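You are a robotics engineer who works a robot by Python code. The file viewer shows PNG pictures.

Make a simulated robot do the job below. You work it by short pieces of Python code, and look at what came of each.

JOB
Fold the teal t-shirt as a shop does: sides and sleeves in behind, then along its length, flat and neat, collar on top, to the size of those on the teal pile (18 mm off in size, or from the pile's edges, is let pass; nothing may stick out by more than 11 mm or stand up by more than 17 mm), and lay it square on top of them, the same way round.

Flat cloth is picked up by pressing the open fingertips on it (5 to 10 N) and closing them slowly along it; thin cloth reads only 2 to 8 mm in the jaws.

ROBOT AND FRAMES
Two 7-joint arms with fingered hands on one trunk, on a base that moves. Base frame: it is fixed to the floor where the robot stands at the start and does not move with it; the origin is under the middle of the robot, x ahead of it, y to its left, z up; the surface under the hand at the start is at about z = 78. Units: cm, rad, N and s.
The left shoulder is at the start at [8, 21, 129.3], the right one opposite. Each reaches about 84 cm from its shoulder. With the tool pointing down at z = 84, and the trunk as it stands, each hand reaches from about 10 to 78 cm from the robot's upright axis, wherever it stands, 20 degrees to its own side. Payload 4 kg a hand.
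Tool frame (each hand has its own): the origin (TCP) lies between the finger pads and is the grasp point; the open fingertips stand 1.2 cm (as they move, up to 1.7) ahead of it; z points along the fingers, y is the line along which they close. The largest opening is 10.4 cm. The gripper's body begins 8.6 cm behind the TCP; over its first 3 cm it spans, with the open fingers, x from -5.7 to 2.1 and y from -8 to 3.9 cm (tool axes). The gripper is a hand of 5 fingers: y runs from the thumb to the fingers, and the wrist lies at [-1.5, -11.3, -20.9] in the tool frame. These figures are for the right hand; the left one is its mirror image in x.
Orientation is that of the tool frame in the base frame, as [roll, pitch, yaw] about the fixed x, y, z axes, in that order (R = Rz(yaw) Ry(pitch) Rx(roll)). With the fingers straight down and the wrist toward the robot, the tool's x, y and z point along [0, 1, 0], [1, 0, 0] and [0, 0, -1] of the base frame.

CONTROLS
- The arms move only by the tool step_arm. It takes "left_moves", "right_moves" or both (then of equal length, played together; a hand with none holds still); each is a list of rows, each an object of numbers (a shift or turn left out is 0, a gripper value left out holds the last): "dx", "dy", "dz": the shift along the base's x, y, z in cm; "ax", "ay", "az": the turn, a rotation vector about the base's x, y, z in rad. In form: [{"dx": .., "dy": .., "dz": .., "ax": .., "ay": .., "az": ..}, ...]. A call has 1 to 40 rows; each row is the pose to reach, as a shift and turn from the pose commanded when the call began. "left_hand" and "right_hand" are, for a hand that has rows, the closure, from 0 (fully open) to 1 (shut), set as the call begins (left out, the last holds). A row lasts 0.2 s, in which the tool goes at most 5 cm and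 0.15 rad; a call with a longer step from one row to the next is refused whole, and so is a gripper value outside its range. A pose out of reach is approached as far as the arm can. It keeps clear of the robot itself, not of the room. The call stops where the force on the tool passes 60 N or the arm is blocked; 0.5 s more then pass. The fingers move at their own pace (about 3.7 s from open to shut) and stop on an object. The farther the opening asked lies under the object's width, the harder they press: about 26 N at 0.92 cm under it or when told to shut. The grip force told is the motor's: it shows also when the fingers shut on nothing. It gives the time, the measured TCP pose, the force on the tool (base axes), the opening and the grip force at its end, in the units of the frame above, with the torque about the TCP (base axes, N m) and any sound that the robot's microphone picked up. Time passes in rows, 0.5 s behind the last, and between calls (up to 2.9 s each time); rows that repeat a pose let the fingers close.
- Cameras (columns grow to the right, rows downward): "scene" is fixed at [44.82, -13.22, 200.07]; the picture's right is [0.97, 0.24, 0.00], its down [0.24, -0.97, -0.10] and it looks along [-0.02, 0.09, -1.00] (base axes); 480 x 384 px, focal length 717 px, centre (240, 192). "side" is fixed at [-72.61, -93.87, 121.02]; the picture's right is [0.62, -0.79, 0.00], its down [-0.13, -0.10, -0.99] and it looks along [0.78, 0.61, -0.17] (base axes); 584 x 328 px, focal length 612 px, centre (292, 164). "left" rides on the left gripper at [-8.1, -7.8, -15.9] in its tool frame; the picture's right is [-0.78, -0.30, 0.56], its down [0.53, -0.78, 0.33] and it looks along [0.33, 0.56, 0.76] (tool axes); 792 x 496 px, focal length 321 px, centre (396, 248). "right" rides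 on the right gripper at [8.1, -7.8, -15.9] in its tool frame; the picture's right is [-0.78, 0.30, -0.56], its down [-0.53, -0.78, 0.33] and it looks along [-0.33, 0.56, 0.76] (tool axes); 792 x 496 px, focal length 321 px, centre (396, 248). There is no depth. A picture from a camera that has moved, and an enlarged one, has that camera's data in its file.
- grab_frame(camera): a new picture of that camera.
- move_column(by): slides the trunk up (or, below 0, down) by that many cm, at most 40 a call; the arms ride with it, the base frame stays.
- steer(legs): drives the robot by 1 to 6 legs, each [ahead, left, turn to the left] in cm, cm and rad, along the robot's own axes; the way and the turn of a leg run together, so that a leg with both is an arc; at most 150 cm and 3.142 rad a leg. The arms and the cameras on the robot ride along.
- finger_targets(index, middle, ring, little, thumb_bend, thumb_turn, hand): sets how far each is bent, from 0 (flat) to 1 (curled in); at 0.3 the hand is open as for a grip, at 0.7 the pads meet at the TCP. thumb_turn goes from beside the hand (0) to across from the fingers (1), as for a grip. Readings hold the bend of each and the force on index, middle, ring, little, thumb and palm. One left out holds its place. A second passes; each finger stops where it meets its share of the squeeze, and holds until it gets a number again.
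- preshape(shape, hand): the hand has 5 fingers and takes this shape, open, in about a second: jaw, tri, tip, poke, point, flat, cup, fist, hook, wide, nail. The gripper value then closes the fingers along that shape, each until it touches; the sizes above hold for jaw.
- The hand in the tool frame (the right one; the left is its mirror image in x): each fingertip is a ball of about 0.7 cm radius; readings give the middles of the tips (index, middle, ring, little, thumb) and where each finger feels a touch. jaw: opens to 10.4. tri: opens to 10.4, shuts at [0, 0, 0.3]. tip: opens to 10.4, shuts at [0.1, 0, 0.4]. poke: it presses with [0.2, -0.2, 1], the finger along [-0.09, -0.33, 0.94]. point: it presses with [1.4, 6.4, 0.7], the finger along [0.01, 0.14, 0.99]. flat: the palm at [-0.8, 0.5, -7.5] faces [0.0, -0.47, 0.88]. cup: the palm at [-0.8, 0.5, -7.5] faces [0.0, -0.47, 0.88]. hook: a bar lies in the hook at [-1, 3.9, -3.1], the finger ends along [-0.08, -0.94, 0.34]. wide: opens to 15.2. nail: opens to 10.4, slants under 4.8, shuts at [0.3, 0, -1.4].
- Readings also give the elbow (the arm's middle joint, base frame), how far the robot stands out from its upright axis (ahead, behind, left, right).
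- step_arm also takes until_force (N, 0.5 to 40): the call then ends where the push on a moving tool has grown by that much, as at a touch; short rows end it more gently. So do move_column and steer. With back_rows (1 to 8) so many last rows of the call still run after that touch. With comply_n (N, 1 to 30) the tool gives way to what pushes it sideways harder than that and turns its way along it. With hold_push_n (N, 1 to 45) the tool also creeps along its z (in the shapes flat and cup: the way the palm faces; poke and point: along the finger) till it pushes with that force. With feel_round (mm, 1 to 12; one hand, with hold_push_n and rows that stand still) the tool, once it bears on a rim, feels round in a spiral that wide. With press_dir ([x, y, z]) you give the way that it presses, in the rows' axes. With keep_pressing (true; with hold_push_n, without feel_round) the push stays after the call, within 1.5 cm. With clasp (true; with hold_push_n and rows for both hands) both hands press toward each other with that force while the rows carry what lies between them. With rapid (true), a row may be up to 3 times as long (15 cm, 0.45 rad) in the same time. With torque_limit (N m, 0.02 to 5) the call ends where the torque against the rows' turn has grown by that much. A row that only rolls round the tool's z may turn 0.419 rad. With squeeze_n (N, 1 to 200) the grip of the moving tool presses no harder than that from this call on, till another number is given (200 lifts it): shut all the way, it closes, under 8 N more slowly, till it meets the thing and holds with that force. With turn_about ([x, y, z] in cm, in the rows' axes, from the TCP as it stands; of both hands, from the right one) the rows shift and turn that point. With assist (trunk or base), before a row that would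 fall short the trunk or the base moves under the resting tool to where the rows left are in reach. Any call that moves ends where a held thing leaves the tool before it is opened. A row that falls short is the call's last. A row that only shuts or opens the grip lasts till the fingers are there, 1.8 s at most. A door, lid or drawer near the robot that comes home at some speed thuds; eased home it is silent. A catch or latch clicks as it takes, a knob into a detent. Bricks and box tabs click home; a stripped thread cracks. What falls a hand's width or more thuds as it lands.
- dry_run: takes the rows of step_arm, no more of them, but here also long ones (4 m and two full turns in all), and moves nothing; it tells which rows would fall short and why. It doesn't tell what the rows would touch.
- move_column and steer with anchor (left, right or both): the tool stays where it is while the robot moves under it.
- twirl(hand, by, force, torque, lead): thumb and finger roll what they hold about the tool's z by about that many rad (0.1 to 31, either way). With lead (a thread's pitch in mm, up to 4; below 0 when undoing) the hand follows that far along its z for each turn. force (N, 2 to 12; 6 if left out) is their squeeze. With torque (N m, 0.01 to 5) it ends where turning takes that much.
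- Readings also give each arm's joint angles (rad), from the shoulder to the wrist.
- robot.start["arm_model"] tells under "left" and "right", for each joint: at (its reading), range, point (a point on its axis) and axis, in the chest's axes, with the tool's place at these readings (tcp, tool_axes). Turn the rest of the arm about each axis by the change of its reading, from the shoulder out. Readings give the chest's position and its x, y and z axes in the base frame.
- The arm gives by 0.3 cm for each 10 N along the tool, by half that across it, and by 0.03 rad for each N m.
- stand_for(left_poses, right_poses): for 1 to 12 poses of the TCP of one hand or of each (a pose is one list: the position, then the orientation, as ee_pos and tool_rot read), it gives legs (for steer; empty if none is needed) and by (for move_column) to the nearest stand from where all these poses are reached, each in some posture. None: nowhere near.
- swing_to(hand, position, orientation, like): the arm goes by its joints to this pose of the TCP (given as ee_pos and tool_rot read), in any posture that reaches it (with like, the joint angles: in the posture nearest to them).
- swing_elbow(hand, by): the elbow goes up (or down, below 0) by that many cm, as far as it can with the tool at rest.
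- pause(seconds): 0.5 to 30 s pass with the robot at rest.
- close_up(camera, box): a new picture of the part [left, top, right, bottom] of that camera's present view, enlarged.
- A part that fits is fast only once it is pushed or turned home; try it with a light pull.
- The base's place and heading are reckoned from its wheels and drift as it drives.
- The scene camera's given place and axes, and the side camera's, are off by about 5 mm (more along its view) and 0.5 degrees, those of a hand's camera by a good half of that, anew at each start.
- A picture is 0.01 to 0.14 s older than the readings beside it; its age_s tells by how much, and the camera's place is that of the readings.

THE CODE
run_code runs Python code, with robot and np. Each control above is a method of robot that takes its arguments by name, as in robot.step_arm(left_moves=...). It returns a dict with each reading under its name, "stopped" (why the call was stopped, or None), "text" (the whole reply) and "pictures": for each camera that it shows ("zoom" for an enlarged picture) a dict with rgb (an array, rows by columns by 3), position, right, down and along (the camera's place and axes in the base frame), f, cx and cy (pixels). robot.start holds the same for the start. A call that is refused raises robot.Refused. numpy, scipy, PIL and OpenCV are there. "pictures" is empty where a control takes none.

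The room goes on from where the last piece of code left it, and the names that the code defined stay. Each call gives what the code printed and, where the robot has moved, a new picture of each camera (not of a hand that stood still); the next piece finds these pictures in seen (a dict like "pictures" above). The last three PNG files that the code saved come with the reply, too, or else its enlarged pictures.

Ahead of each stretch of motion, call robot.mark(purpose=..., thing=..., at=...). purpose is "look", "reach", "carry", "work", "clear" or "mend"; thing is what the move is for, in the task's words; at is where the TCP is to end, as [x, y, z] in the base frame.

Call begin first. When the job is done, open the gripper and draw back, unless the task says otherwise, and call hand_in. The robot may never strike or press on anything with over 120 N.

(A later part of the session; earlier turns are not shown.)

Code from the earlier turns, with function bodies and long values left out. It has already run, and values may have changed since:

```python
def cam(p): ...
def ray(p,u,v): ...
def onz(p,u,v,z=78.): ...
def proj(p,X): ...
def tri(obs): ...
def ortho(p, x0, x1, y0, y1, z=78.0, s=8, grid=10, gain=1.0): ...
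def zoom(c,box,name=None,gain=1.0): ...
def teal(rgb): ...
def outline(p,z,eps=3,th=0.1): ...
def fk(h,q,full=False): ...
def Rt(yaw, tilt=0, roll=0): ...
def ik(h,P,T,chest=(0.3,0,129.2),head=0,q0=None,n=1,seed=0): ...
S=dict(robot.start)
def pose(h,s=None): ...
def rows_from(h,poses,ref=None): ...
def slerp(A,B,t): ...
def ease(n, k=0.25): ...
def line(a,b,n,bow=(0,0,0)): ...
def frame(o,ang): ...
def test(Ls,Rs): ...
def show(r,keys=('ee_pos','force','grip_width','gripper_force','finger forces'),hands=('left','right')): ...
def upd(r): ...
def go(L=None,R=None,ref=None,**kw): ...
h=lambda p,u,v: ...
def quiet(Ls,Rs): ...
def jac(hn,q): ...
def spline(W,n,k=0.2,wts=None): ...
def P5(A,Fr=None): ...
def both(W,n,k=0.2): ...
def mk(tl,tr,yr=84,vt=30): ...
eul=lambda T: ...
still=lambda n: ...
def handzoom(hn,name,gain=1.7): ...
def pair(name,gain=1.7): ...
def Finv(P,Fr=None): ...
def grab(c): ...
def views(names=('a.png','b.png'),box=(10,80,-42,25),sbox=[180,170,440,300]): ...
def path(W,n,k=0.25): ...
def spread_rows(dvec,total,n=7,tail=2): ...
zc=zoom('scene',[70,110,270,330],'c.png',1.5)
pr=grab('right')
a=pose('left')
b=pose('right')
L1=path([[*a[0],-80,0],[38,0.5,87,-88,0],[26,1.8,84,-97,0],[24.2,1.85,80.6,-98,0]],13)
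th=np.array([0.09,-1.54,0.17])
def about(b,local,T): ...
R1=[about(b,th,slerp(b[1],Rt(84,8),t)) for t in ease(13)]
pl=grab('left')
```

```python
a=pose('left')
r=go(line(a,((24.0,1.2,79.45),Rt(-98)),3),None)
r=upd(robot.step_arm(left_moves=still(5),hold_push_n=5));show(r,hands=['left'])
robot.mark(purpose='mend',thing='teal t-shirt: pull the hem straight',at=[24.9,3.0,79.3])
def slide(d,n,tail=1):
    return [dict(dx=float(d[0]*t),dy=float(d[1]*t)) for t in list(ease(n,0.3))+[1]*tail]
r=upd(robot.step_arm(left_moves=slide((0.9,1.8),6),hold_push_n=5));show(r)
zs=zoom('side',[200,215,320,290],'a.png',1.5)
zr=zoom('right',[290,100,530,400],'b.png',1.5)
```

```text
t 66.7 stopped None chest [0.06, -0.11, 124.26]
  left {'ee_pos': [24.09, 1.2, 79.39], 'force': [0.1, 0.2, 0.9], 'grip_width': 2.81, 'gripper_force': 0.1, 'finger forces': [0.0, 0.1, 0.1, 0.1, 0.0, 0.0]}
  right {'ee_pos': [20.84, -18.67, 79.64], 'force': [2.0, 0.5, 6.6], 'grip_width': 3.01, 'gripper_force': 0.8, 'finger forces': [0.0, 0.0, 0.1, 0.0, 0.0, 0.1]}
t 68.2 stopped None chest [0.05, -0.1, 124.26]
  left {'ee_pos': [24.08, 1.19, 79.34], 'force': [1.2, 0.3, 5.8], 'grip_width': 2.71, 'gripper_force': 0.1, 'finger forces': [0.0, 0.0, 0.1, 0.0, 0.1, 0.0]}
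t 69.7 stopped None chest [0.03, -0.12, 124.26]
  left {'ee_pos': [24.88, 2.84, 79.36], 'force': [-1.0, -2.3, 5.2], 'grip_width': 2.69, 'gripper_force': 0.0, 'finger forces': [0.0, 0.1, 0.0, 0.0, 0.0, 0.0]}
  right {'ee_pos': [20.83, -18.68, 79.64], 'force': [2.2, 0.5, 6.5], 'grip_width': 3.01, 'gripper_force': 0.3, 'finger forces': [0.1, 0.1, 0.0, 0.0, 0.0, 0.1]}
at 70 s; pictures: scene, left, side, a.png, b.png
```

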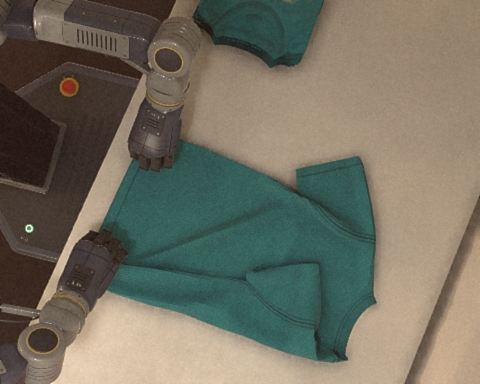

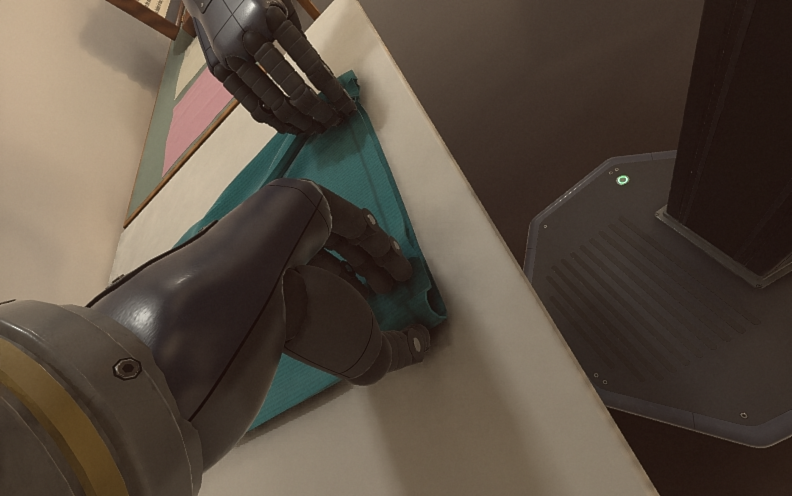

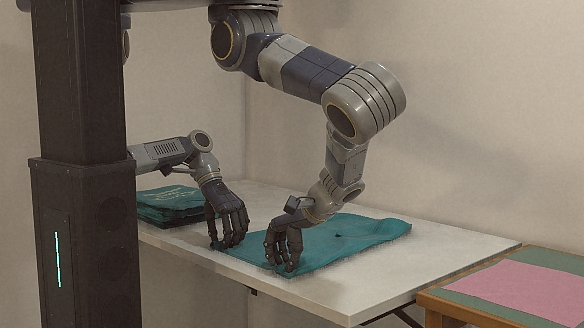

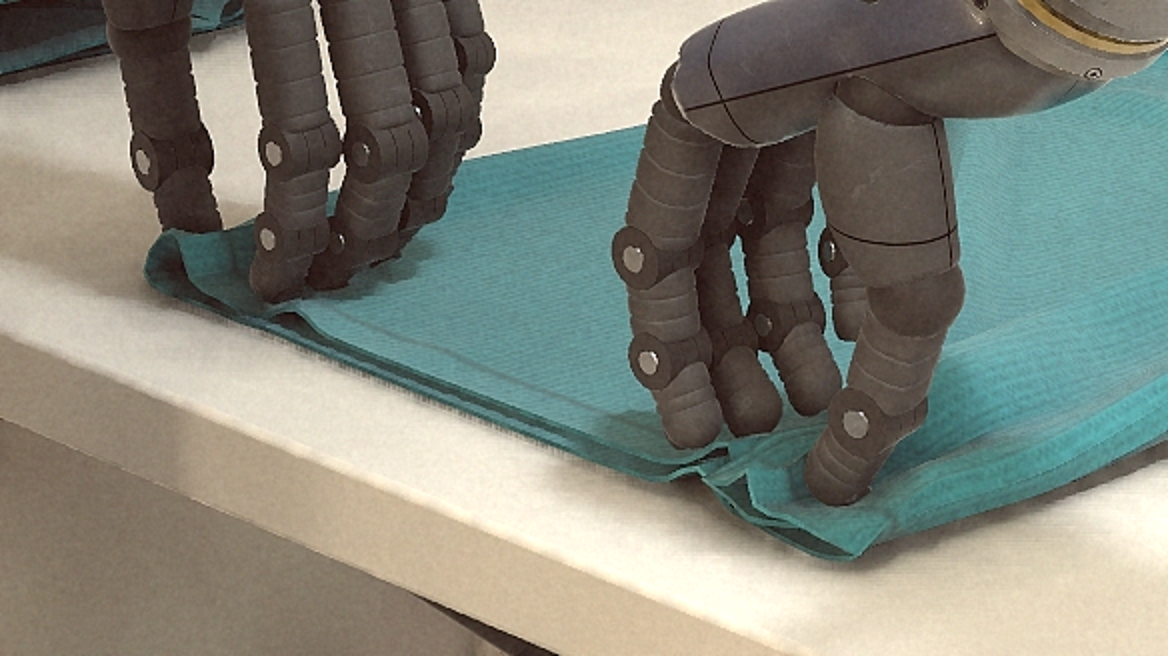

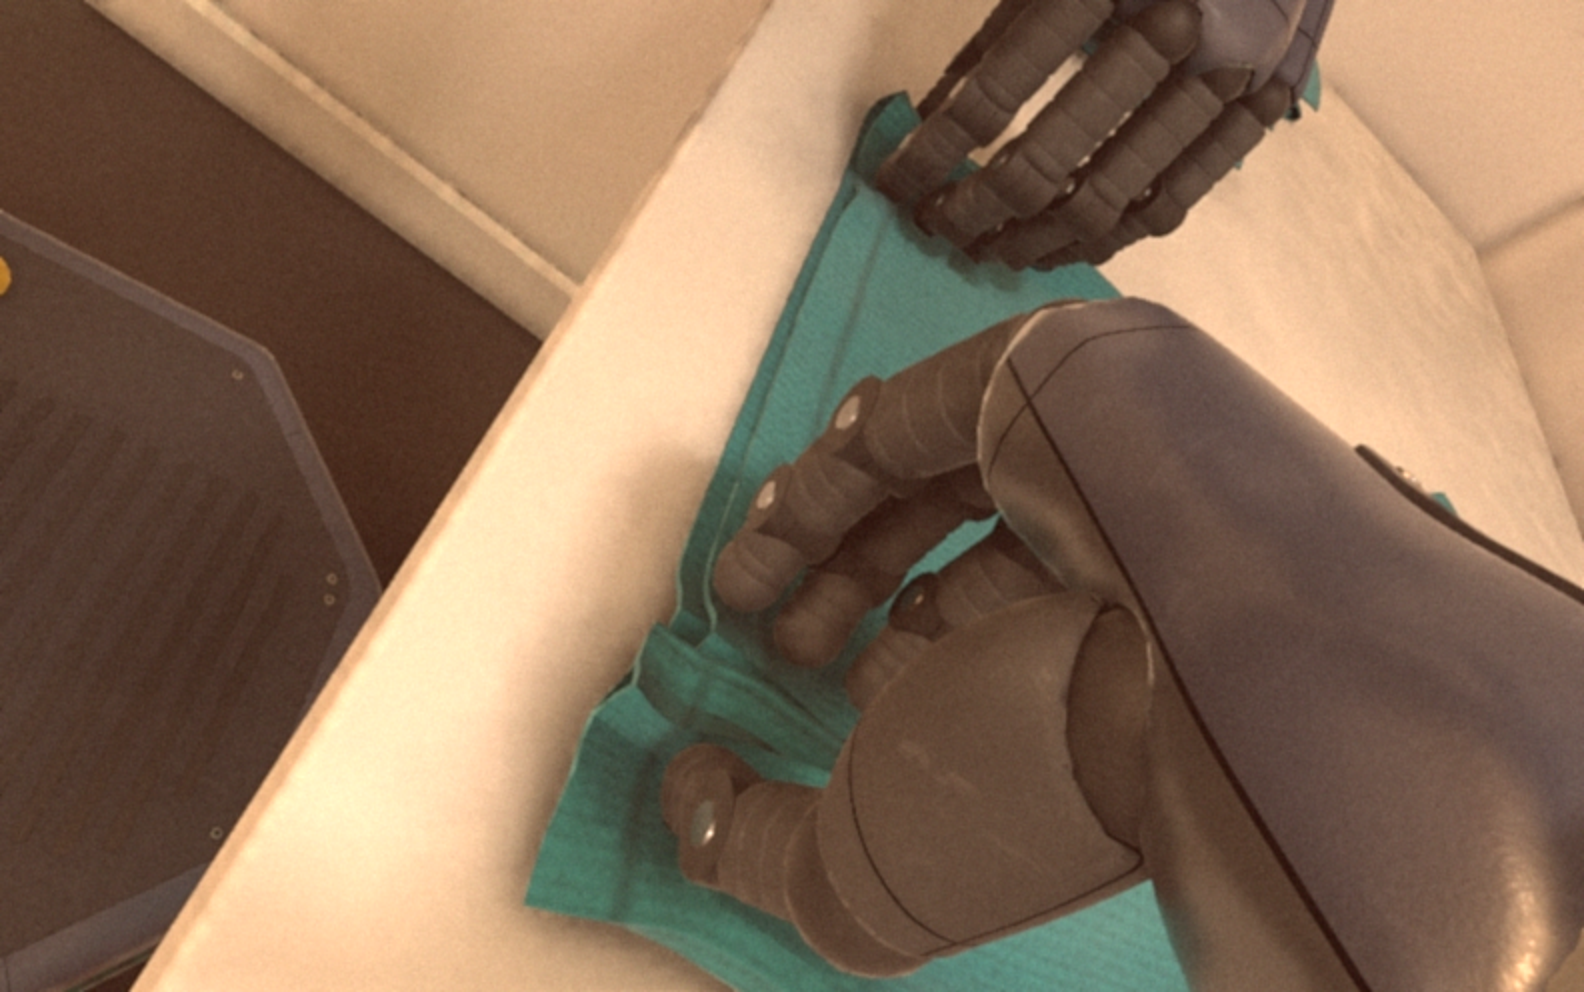

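```python
robot.mark(purpose='reach',thing='teal t-shirt: pinch the free hem corner',at=[24.9,2.85,79.3])
r=upd(robot.step_arm(left_moves=still(6),hold_push_n=6,left_hand=1));show(r,hands=['left'])
zl=zoom('left',[330,230,510,380],'a.png',1.5)
b=pose('right')
R1=path([[*b[0],84,8],[21.2,-18.9,83,84,6],[35,-20,88,60,3],[56,-19,87,28,0],[62.6,-18.5,83.5,20,0],[63,-18.5,80.8,20,0]],20,0.2)
q=quiet(None,R1+[((65.8,-20.5,79.3),Rt(20))]);print(q)
if q.startswith('every'):
    robot.mark(purpose='reach',thing='teal t-shirt: back of the collar',at=[63,-18.5,79.3])
    r=go(None,R1,right_hand=0.88)
    p=views(names=('b.png','c.png'))
```

```text
t 72.6 stopped None chest [0.04, -0.06, 124.26]
  left {'ee_pos': [24.94, 2.91, 79.35], 'force': [0.7, -2.6, 5.7], 'grip_width': 0.0, 'gripper_force': 26.3, 'finger forces': [0.0, 0.0, 0.0, 0.0, 0.0, 0.1]}
every row is in reach
t 78.2 stopped None chest [0.23, -0.12, 124.22]
  left {'ee_pos': [24.95, 2.93, 79.33], 'force': [-0.2, -2.0, 6.0], 'grip_width': 0.0, 'gripper_force': 26.2, 'finger forces': [0.0, 0.0, 0.0, 0.1, 0.0, 0.0]}
  right {'ee_pos': [63.03, -18.77, 80.32], 'force': [1.7, 1.3, 1.2], 'grip_width': 1.31, 'gripper_force': 0.0, 'finger forces': [0.1, 0.0, 0.0, 0.0, 0.1, 0.0]}
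at 78 s; pictures: scene, right, left, side, a.png, b.png, c.png
```

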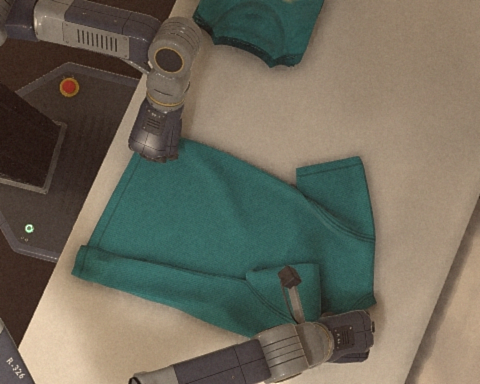

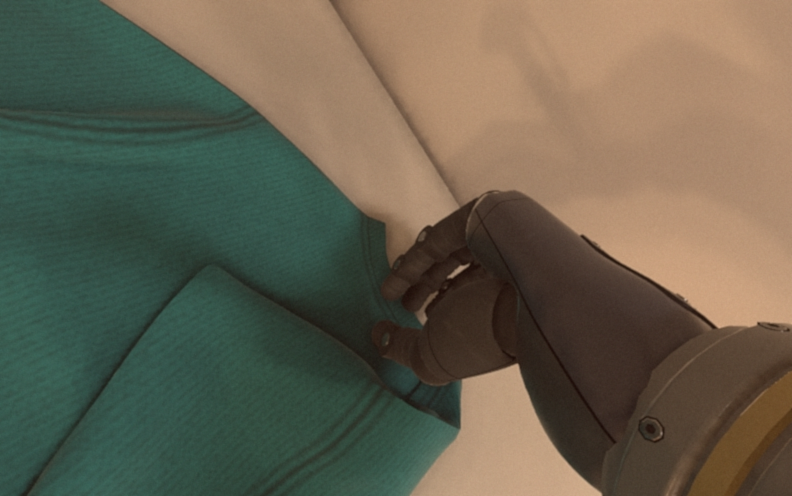

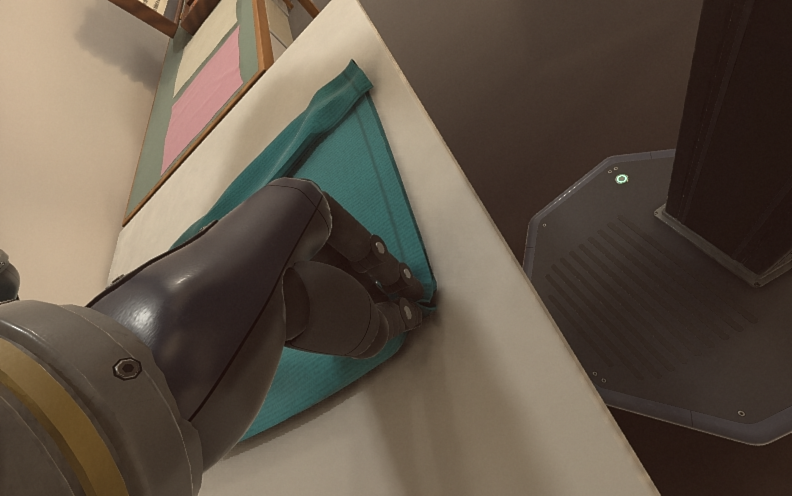

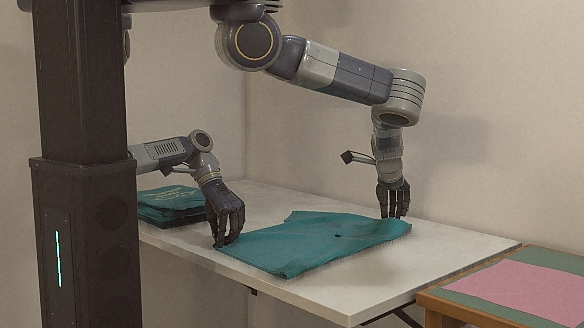

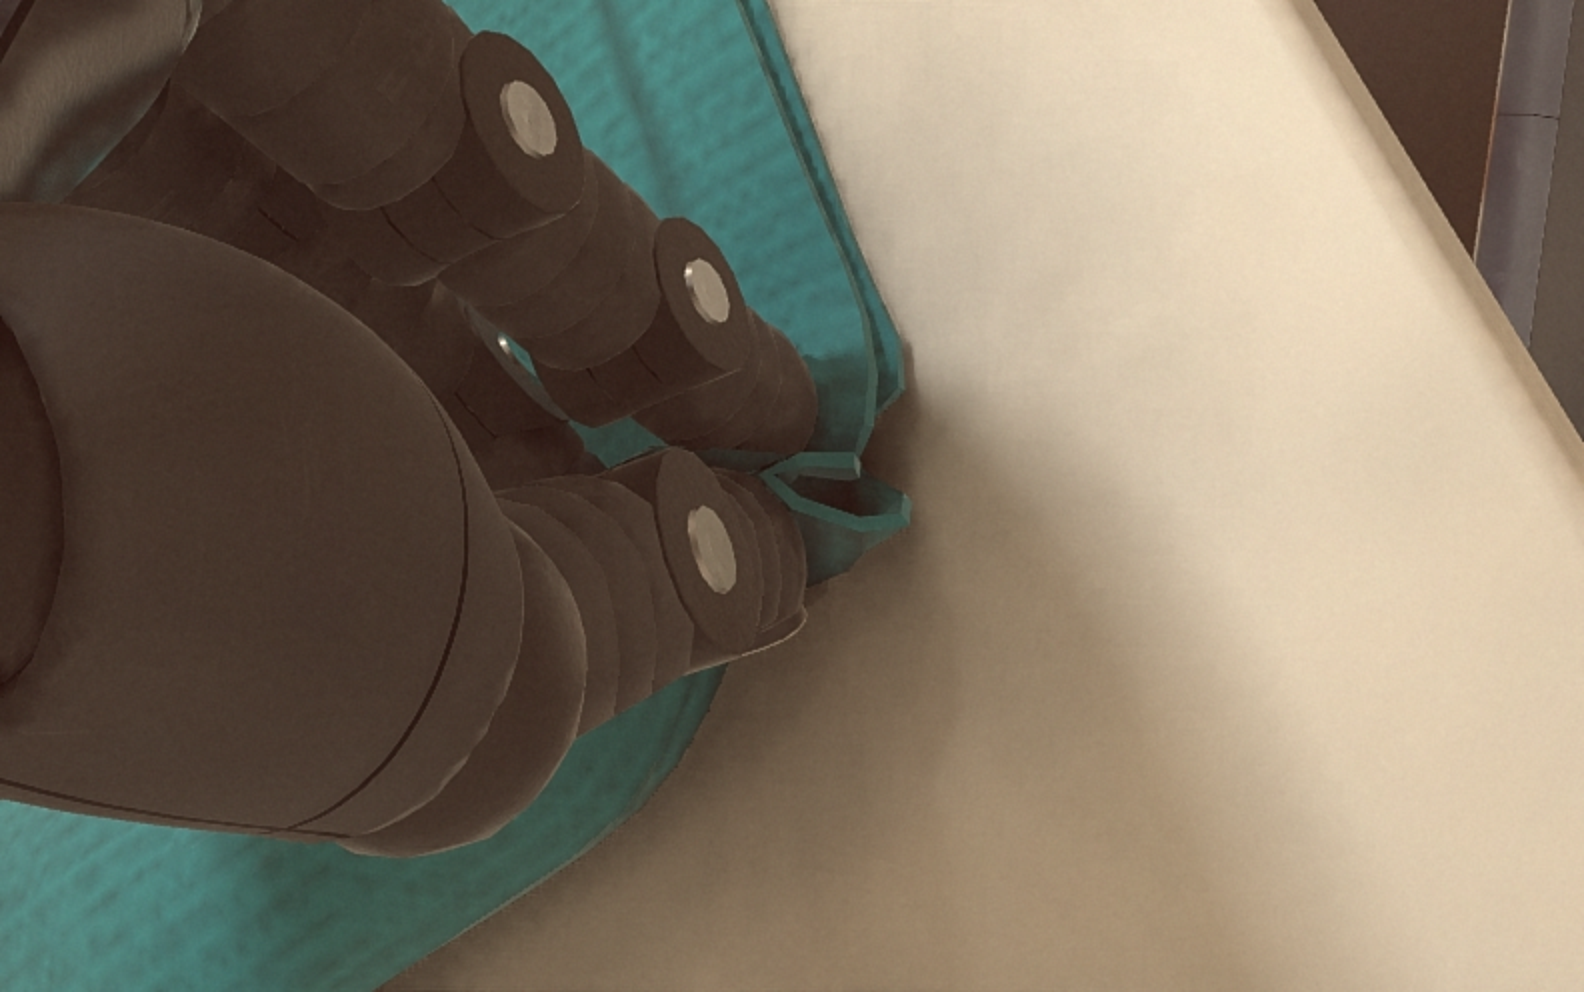

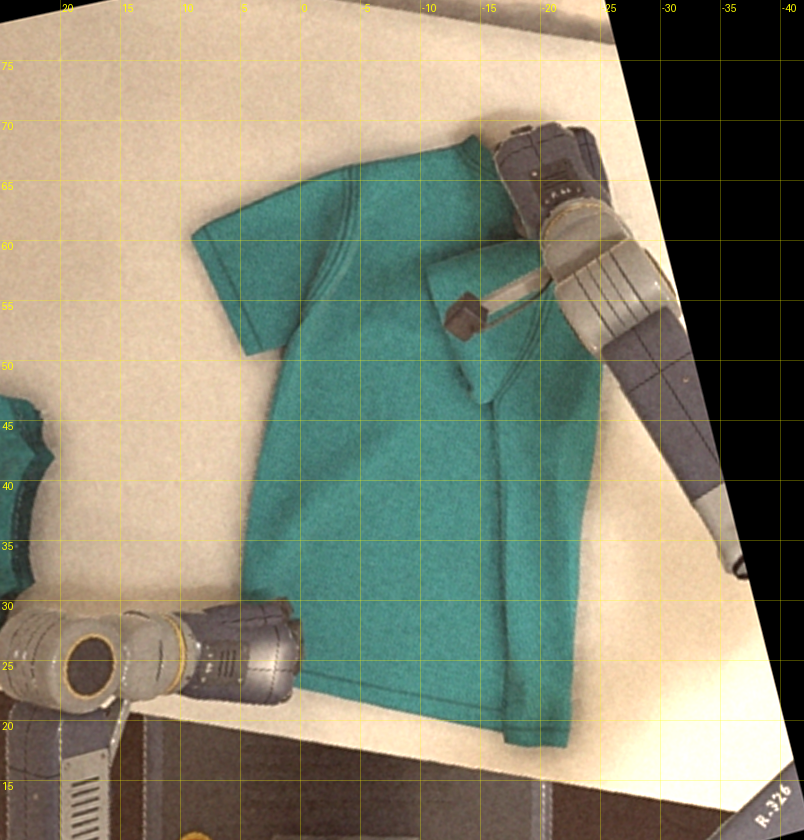

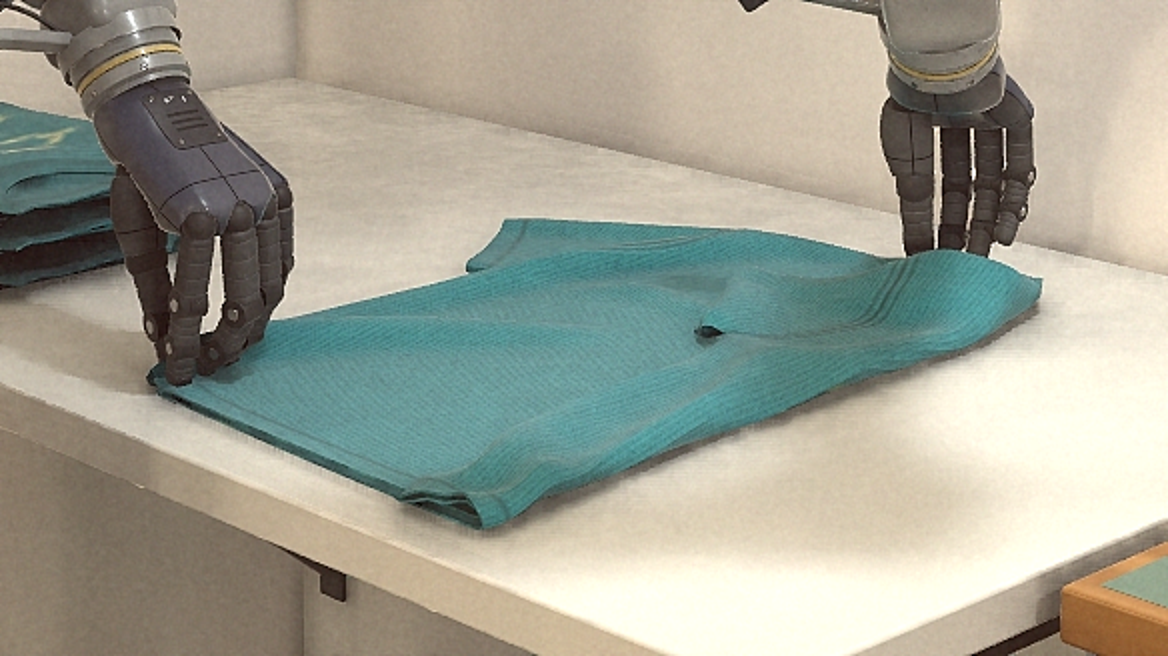

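```python
zs=zoom('side',[255,250,310,282],'a.png',1.5)
zl=zoom('left',[270,50,410,170],'b.png',1.5)
zc=zoom('scene',[60,220,160,300],'c.png',1.5)
```

```text
at 78 s; pictures: a.png, b.png, c.png
```

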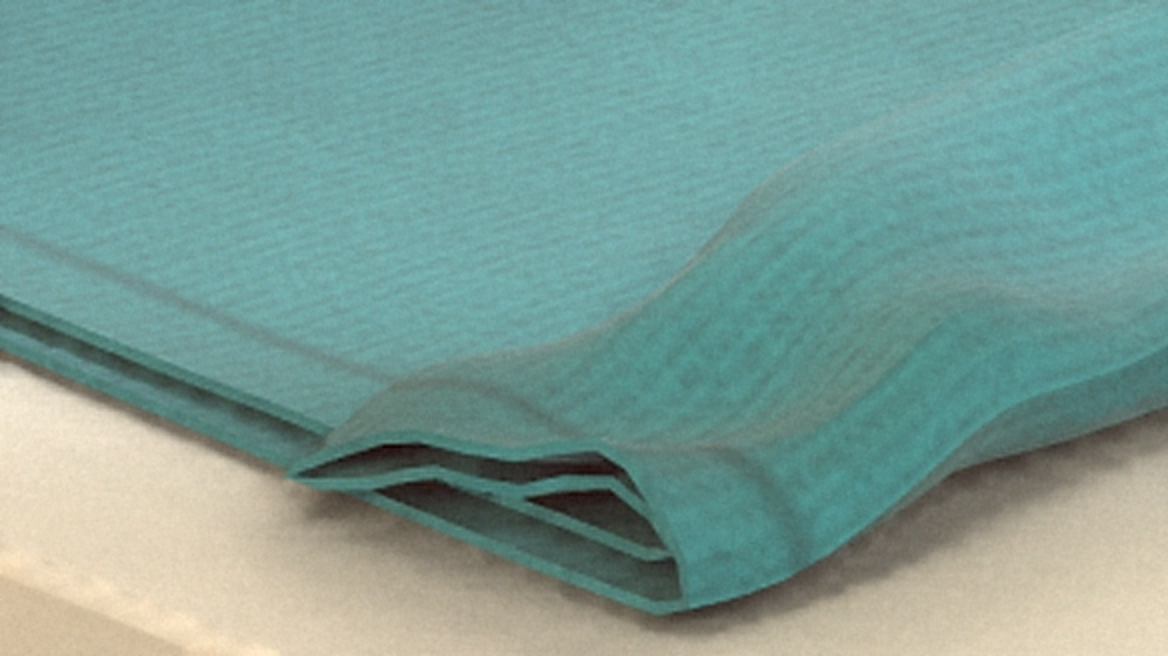

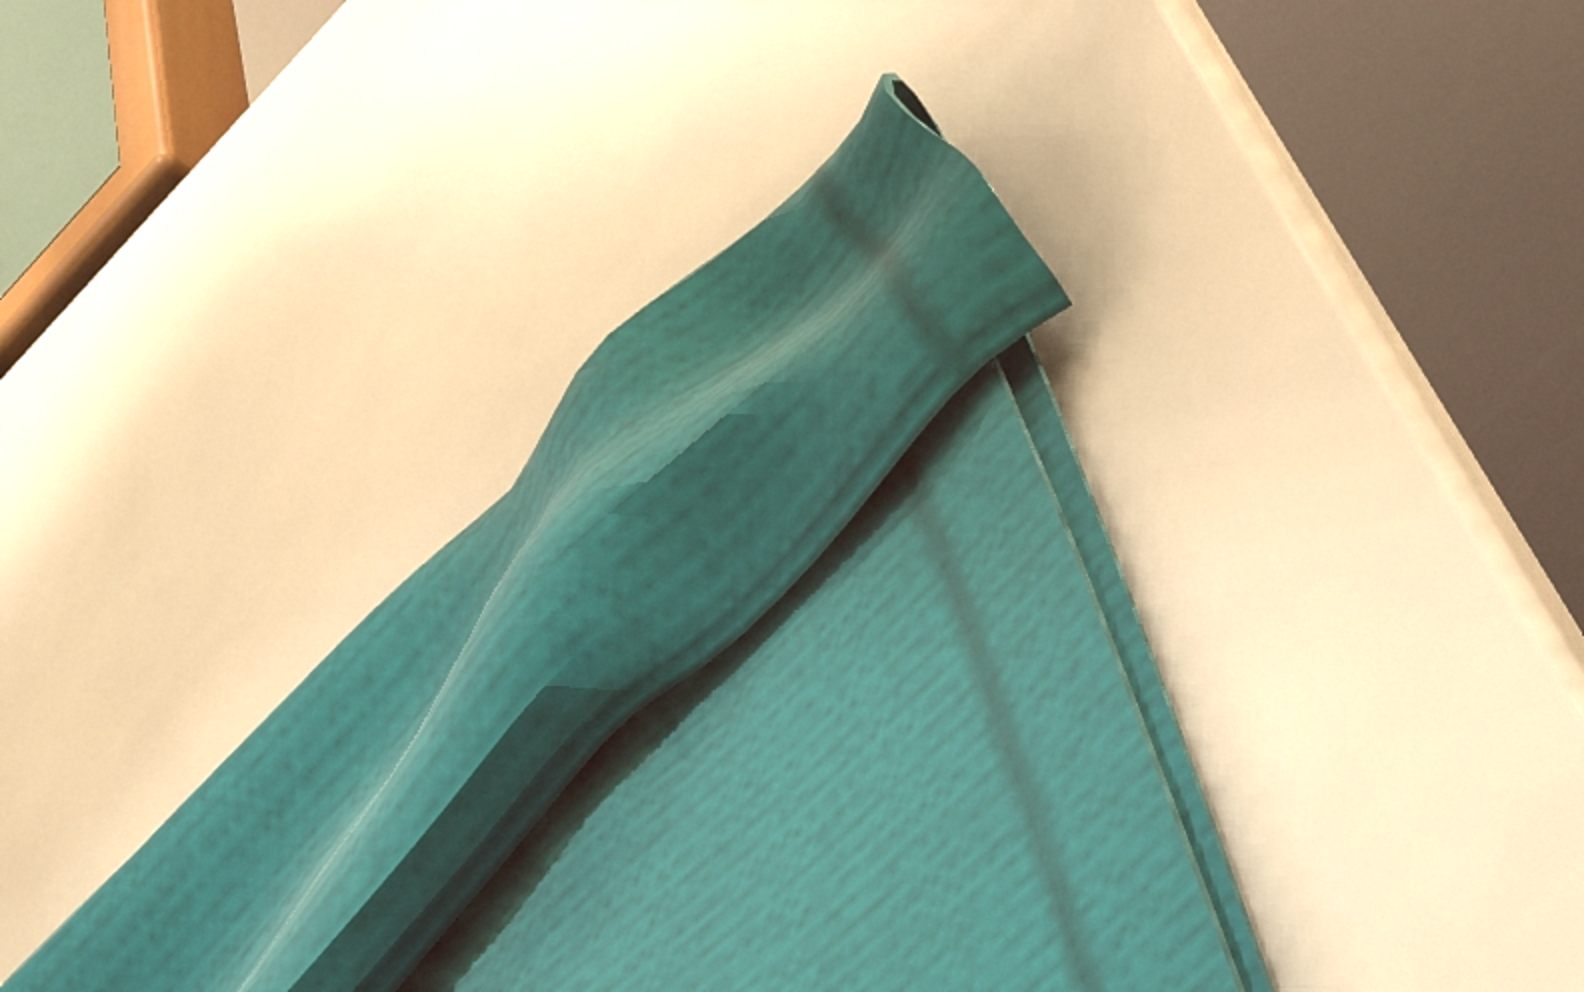

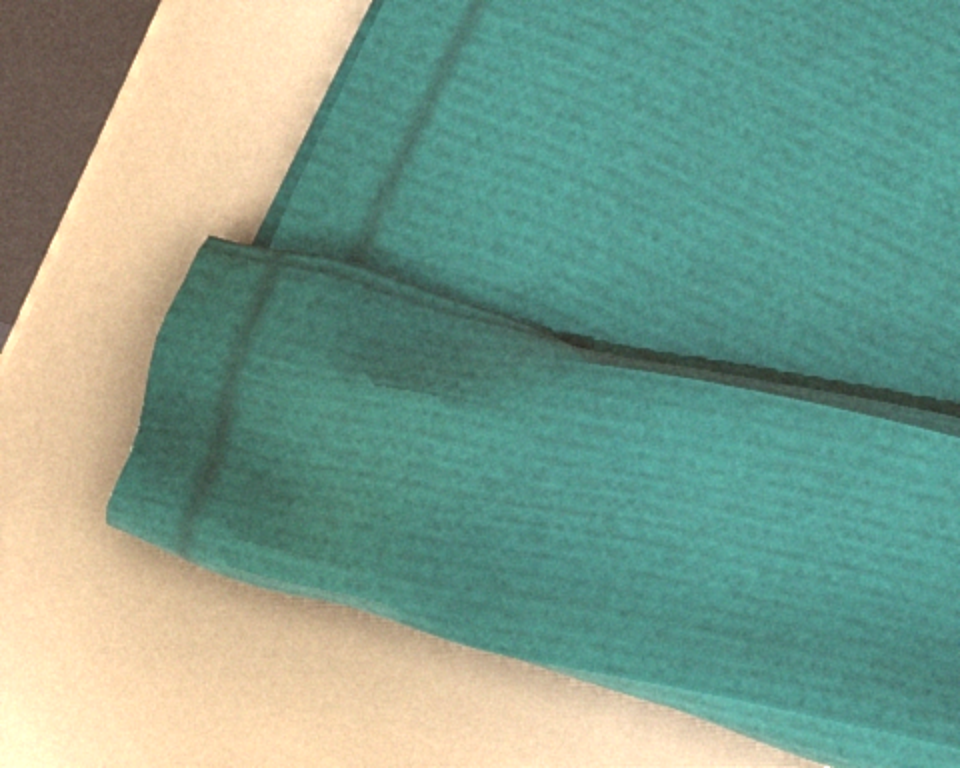

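```python
robot.mark(purpose='work',thing='teal t-shirt: pull the collar end straight',at=[64.7,-21.5,79.3])
b=pose('right')
r=go(None,line(b,((63.0,-18.6,79.45),Rt(20)),2))
r=upd(robot.step_arm(right_moves=still(4),hold_push_n=5));show(r,hands=['right'])
r=upd(robot.step_arm(right_moves=slide((1.8,-2.8),8),hold_push_n=5));show(r)
p=views()
pr=grab('right');ortho(pr,40,76,-34,6,z=78.6,s=22,grid=2,gain=1.6).save('c.png')
```

```text
t 79.0 stopped None chest [0.23, -0.12, 124.22]
  left {'ee_pos': [24.95, 2.92, 79.33], 'force': [-0.2, -1.9, 6.1], 'grip_width': 0.0, 'gripper_force': 26.4, 'finger forces': [0.0, 0.0, 0.0, 0.0, 0.0, 0.0]}
  right {'ee_pos': [63.06, -18.57, 79.44], 'force': [1.2, 1.5, 1.1], 'grip_width': 1.31, 'gripper_force': 0.1, 'finger forces': [0.1, 0.0, 0.1, 0.0, 0.1, 0.0]}
t 79.9 stopped None chest [0.18, -0.11, 124.23]
  right {'ee_pos': [63.01, -18.56, 79.24], 'force': [2.1, 0.7, 3.2], 'grip_width': 1.31, 'gripper_force': 0.0, 'finger forces': [0.0, 0.1, 0.1, 0.0, 0.0, 0.0]}
t 82.0 stopped None chest [0.17, -0.09, 124.22]
  left {'ee_pos': [24.94, 2.94, 79.34], 'force': [0.1, -2.1, 5.9], 'grip_width': 0.0, 'gripper_force': 25.7, 'finger forces': [0.0, 0.0, 0.0, 0.0, 0.0, 0.1]}
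  right {'ee_pos': [64.85, -21.22, 79.15], 'force': [-0.5, 3.4, 3.8], 'grip_width': 1.4, 'gripper_force': 0.1, 'finger forces': [0.0, 0.1, 0.0, 0.0, 0.0, 0.0]}
at 82 s; pictures: scene, right, side, a.png, b.png, c.png
```

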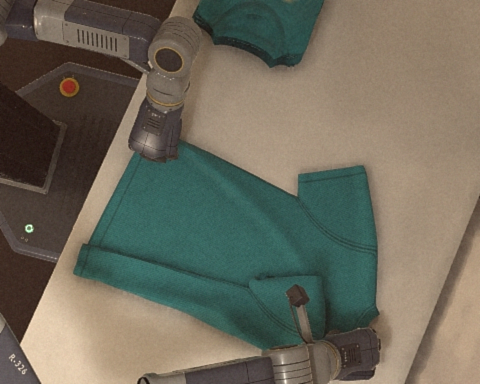

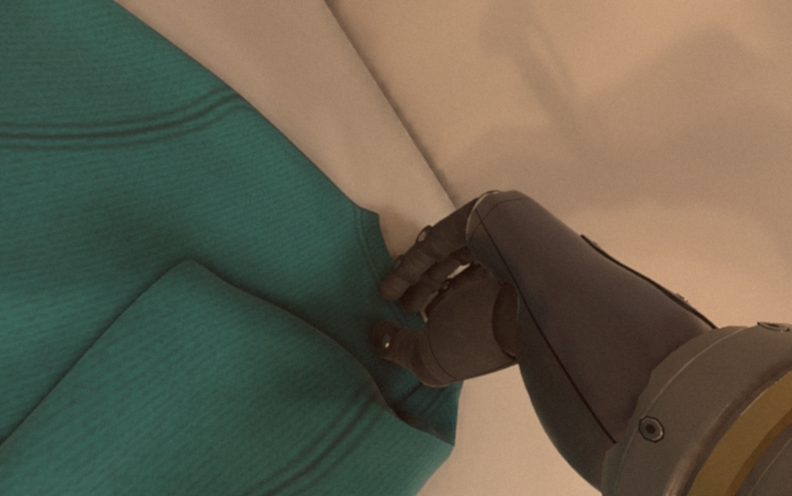

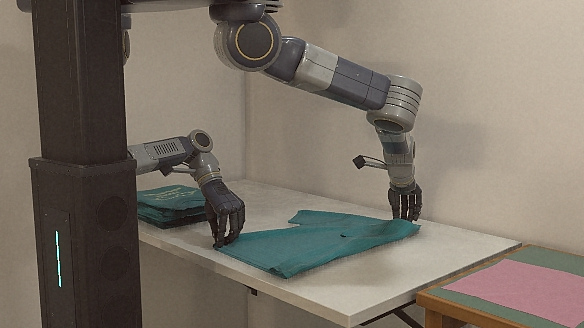

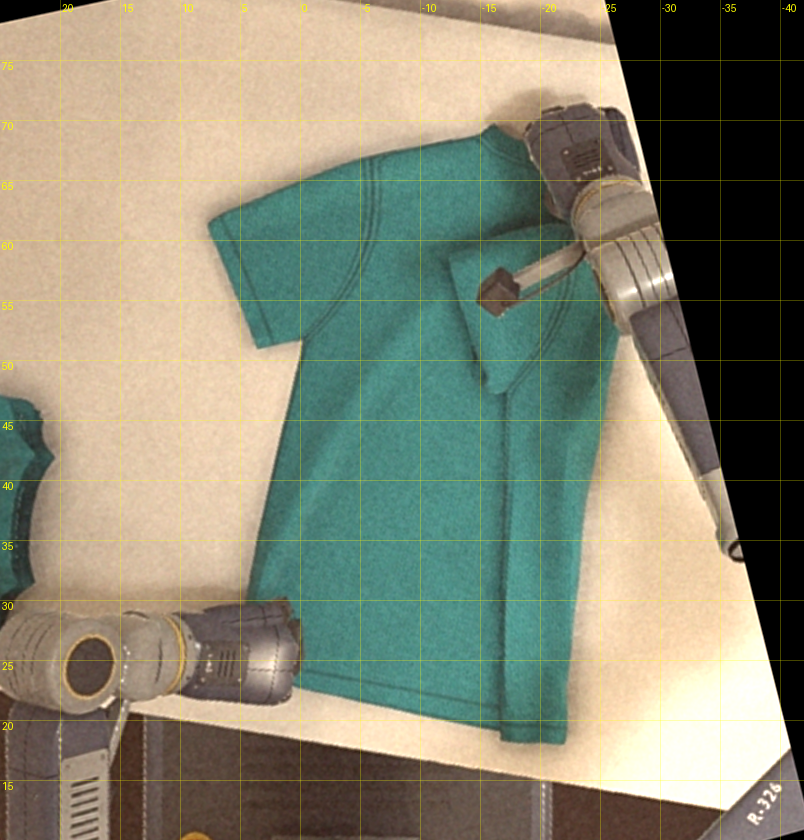

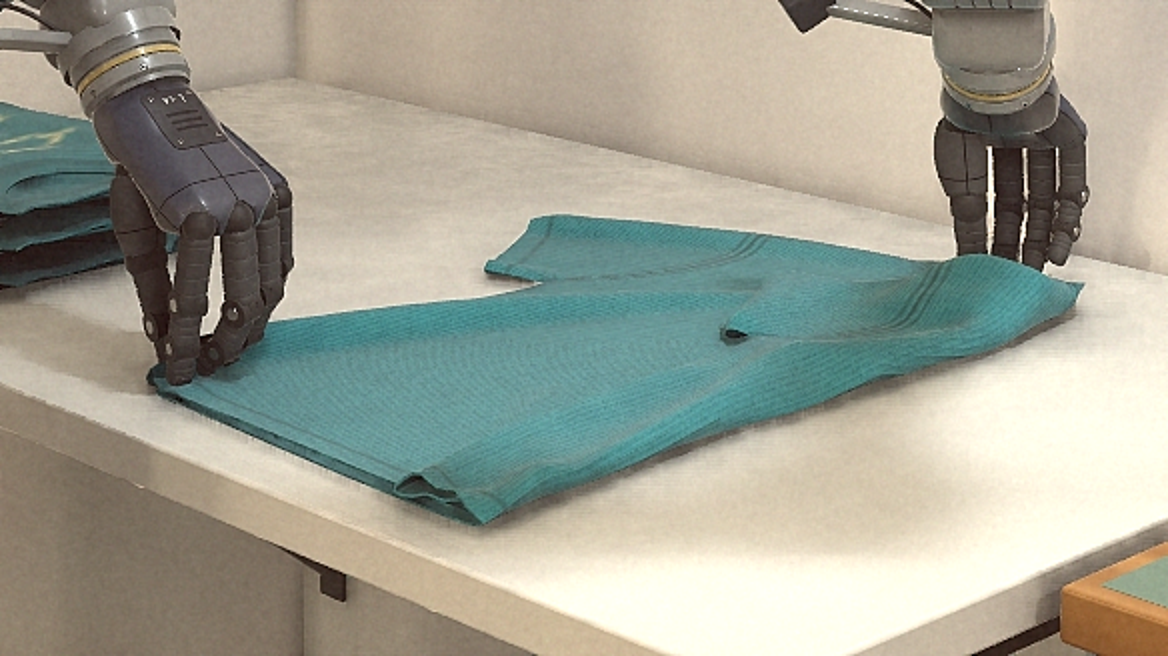

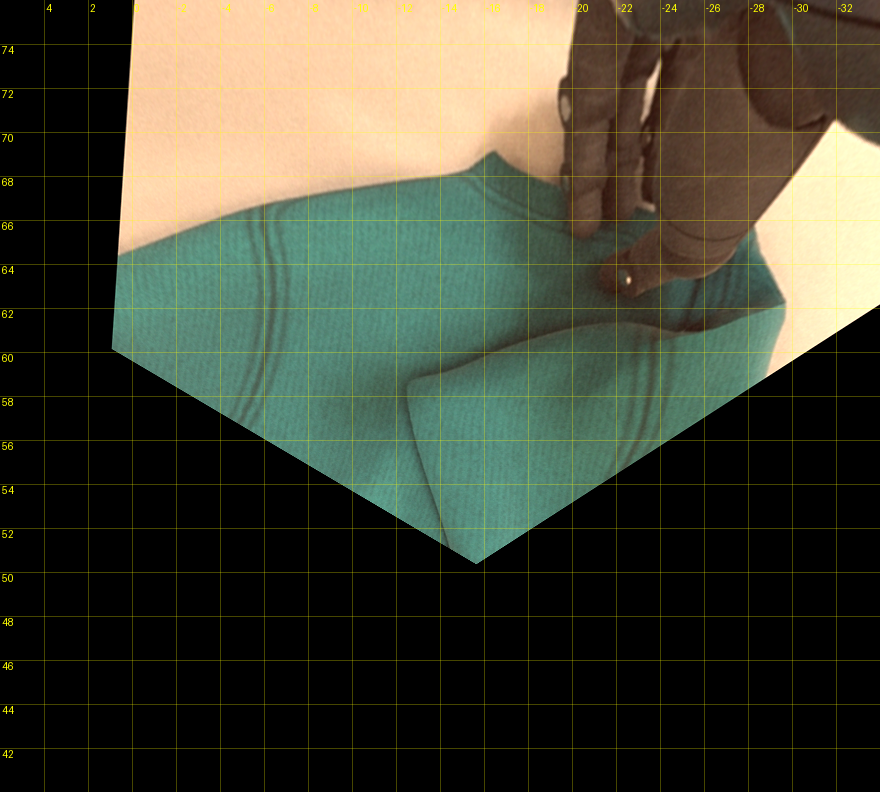

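```python
F3=frame((19.8,-12.45),-11)
robot.mark(purpose='mend',thing='teal t-shirt: rolled cuff of the first sleeve',at=[50,-15.8,80.2])
b=pose('right')
R1=path([[*b[0],20,0],[64,-21,83.5,25,0],[56,-18,85.5,60,0],[50,-15.8,83.5,90,0]],13,0.2)
q=quiet(None,R1);print(q)
r=go(None,R1,right_hand=0.62)
p=views()
pr=grab('right');ortho(pr,36,62,-30,-4,z=79.3,s=30,grid=2,gain=1.6).save('c.png')
```

```text
every row is in reach
t 85.1 stopped None chest [0.2, -0.13, 124.29]
  left {'ee_pos': [24.95, 2.93, 79.34], 'force': [-0.2, -1.7, 6.2], 'grip_width': 0.0, 'gripper_force': 25.7, 'finger forces': [0.0, 0.0, 0.0, 0.0, 0.0, 0.0]}
  right {'ee_pos': [49.93, -15.93, 83.29], 'force': [1.5, 0.1, 0.5], 'grip_width': 4.0, 'gripper_force': 0.2, 'finger forces': [0.0, 0.0, 0.1, 0.0, 0.0, 0.0]}
at 85 s; pictures: scene, right, side, a.png, b.png, c.png
```

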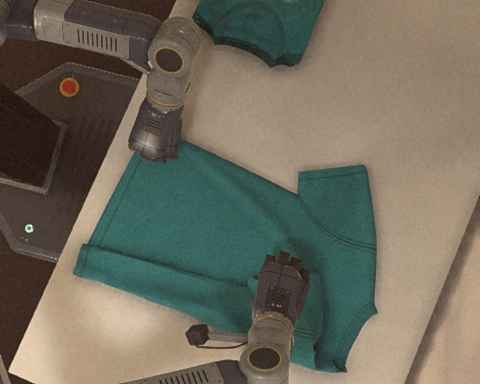

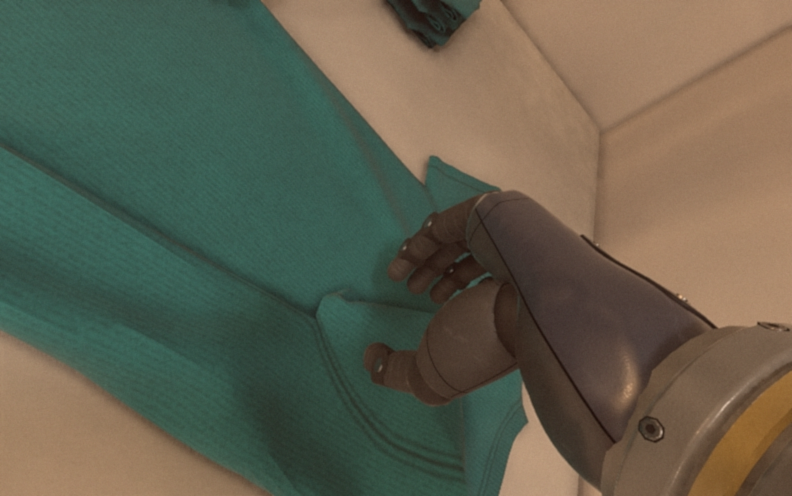

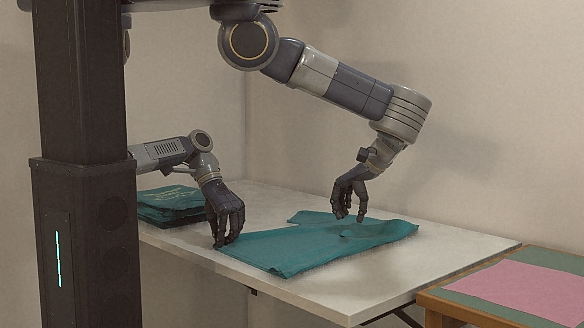

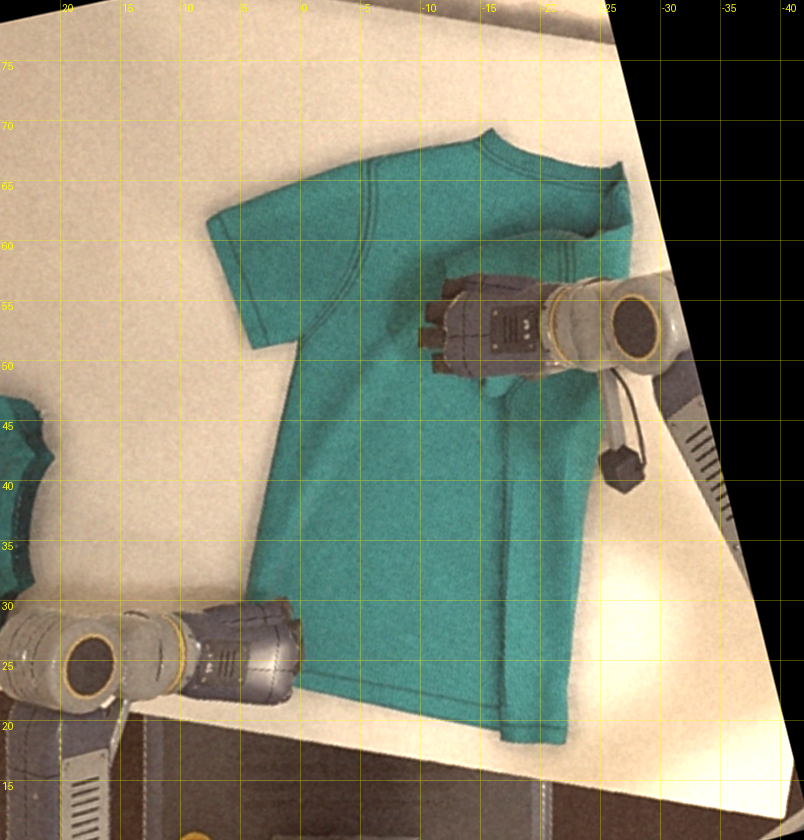

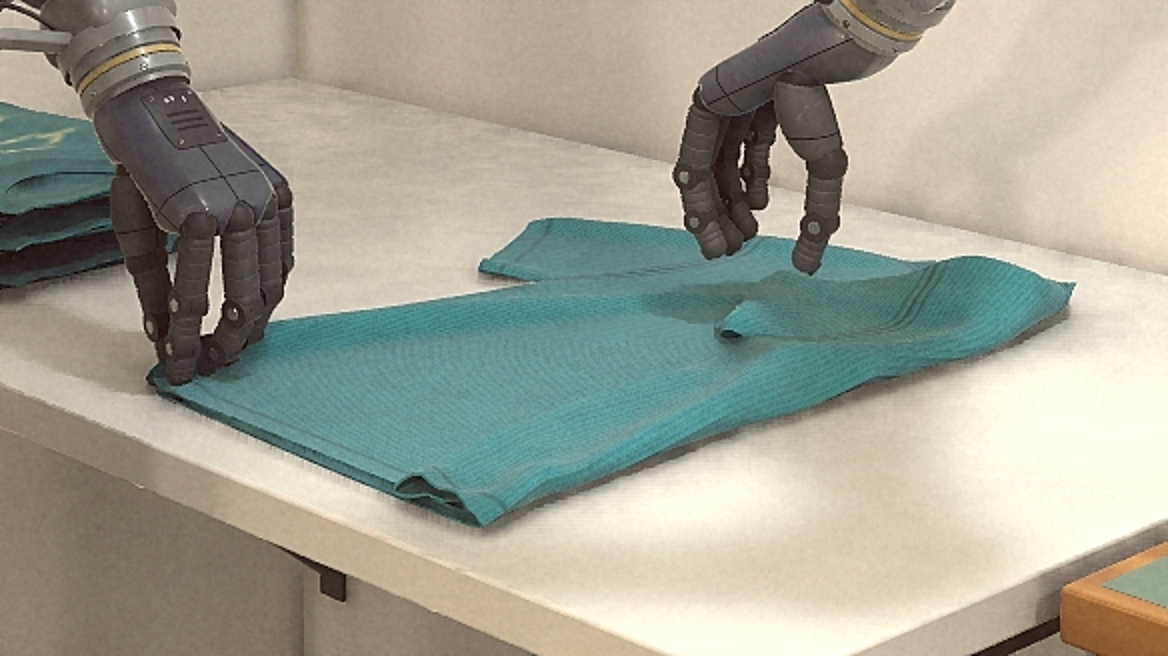

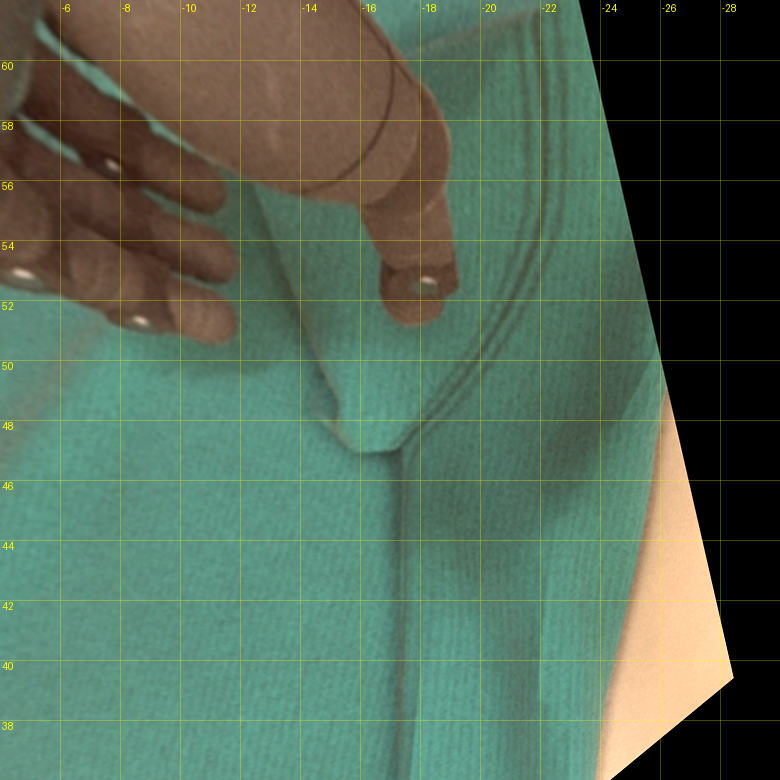

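```python
b=pose('right')
r=go(None,line(b,((50.3,-15.5,79.95),Rt(98)),4))
b=pose('right')
R1=[(np.array([50.3,-15.5,79.95])+np.array([0.15,-1.0,0])*min(1,(i+1)/7),Rt(98)) for i in range(10)]
r=go(None,R1,right_hand=1)
b=pose('right')
r=go(None,path([[*b[0],98,0],[50.3,-17.3,82.5,95,0],[49.9,-19.6,85.2,90,0]],6,0.3))
p=views(sbox=[280,180,430,270])
zr=zoom('right',[230,220,500,450],'c.png',1.7)
```

```text
t 86.2 stopped None chest [0.22, -0.1, 124.29]
  left {'ee_pos': [24.95, 2.93, 79.34], 'force': [-0.3, -2.2, 6.1], 'grip_width': 0.0, 'gripper_force': 25.9, 'finger forces': [0.0, 0.0, 0.0, 0.0, 0.0, 0.1]}
  right {'ee_pos': [50.35, -15.52, 79.97], 'force': [1.3, 1.1, 1.7], 'grip_width': 4.0, 'gripper_force': 0.0, 'finger forces': [0.0, 0.1, 0.0, 0.1, 0.1, 0.1]}
t 88.7 stopped None chest [0.21, -0.12, 124.3]
  left {'ee_pos': [24.95, 2.93, 79.34], 'force': [-0.3, -2.0, 6.2], 'grip_width': 0.0, 'gripper_force': 25.7, 'finger forces': [0.0, 0.1, 0.1, 0.0, 0.0, 0.0]}
  right {'ee_pos': [50.44, -16.54, 79.91], 'force': [1.2, 1.9, 1.2], 'grip_width': 0.0, 'gripper_force': 26.3, 'finger forces': [0.1, 0.0, 0.1, 0.1, 0.0, 0.0]}
t 90.2 stopped None chest [0.18, -0.15, 124.15]
  left {'ee_pos': [24.94, 2.92, 79.34], 'force': [0.1, -1.5, 6.3], 'grip_width': 0.0, 'gripper_force': 25.6, 'finger forces': [0.1, 0.1, 0.0, 0.0, 0.0, 0.1]}
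  right {'ee_pos': [49.85, -19.61, 85.2], 'force': [1.2, 0.1, -0.5], 'grip_width': 0.0, 'gripper_force': 26.2, 'finger forces': [0.0, 0.0, 0.1, 0.1, 0.0, 0.1]}
at 90 s; pictures: scene, right, side, a.png, b.png, c.png
```

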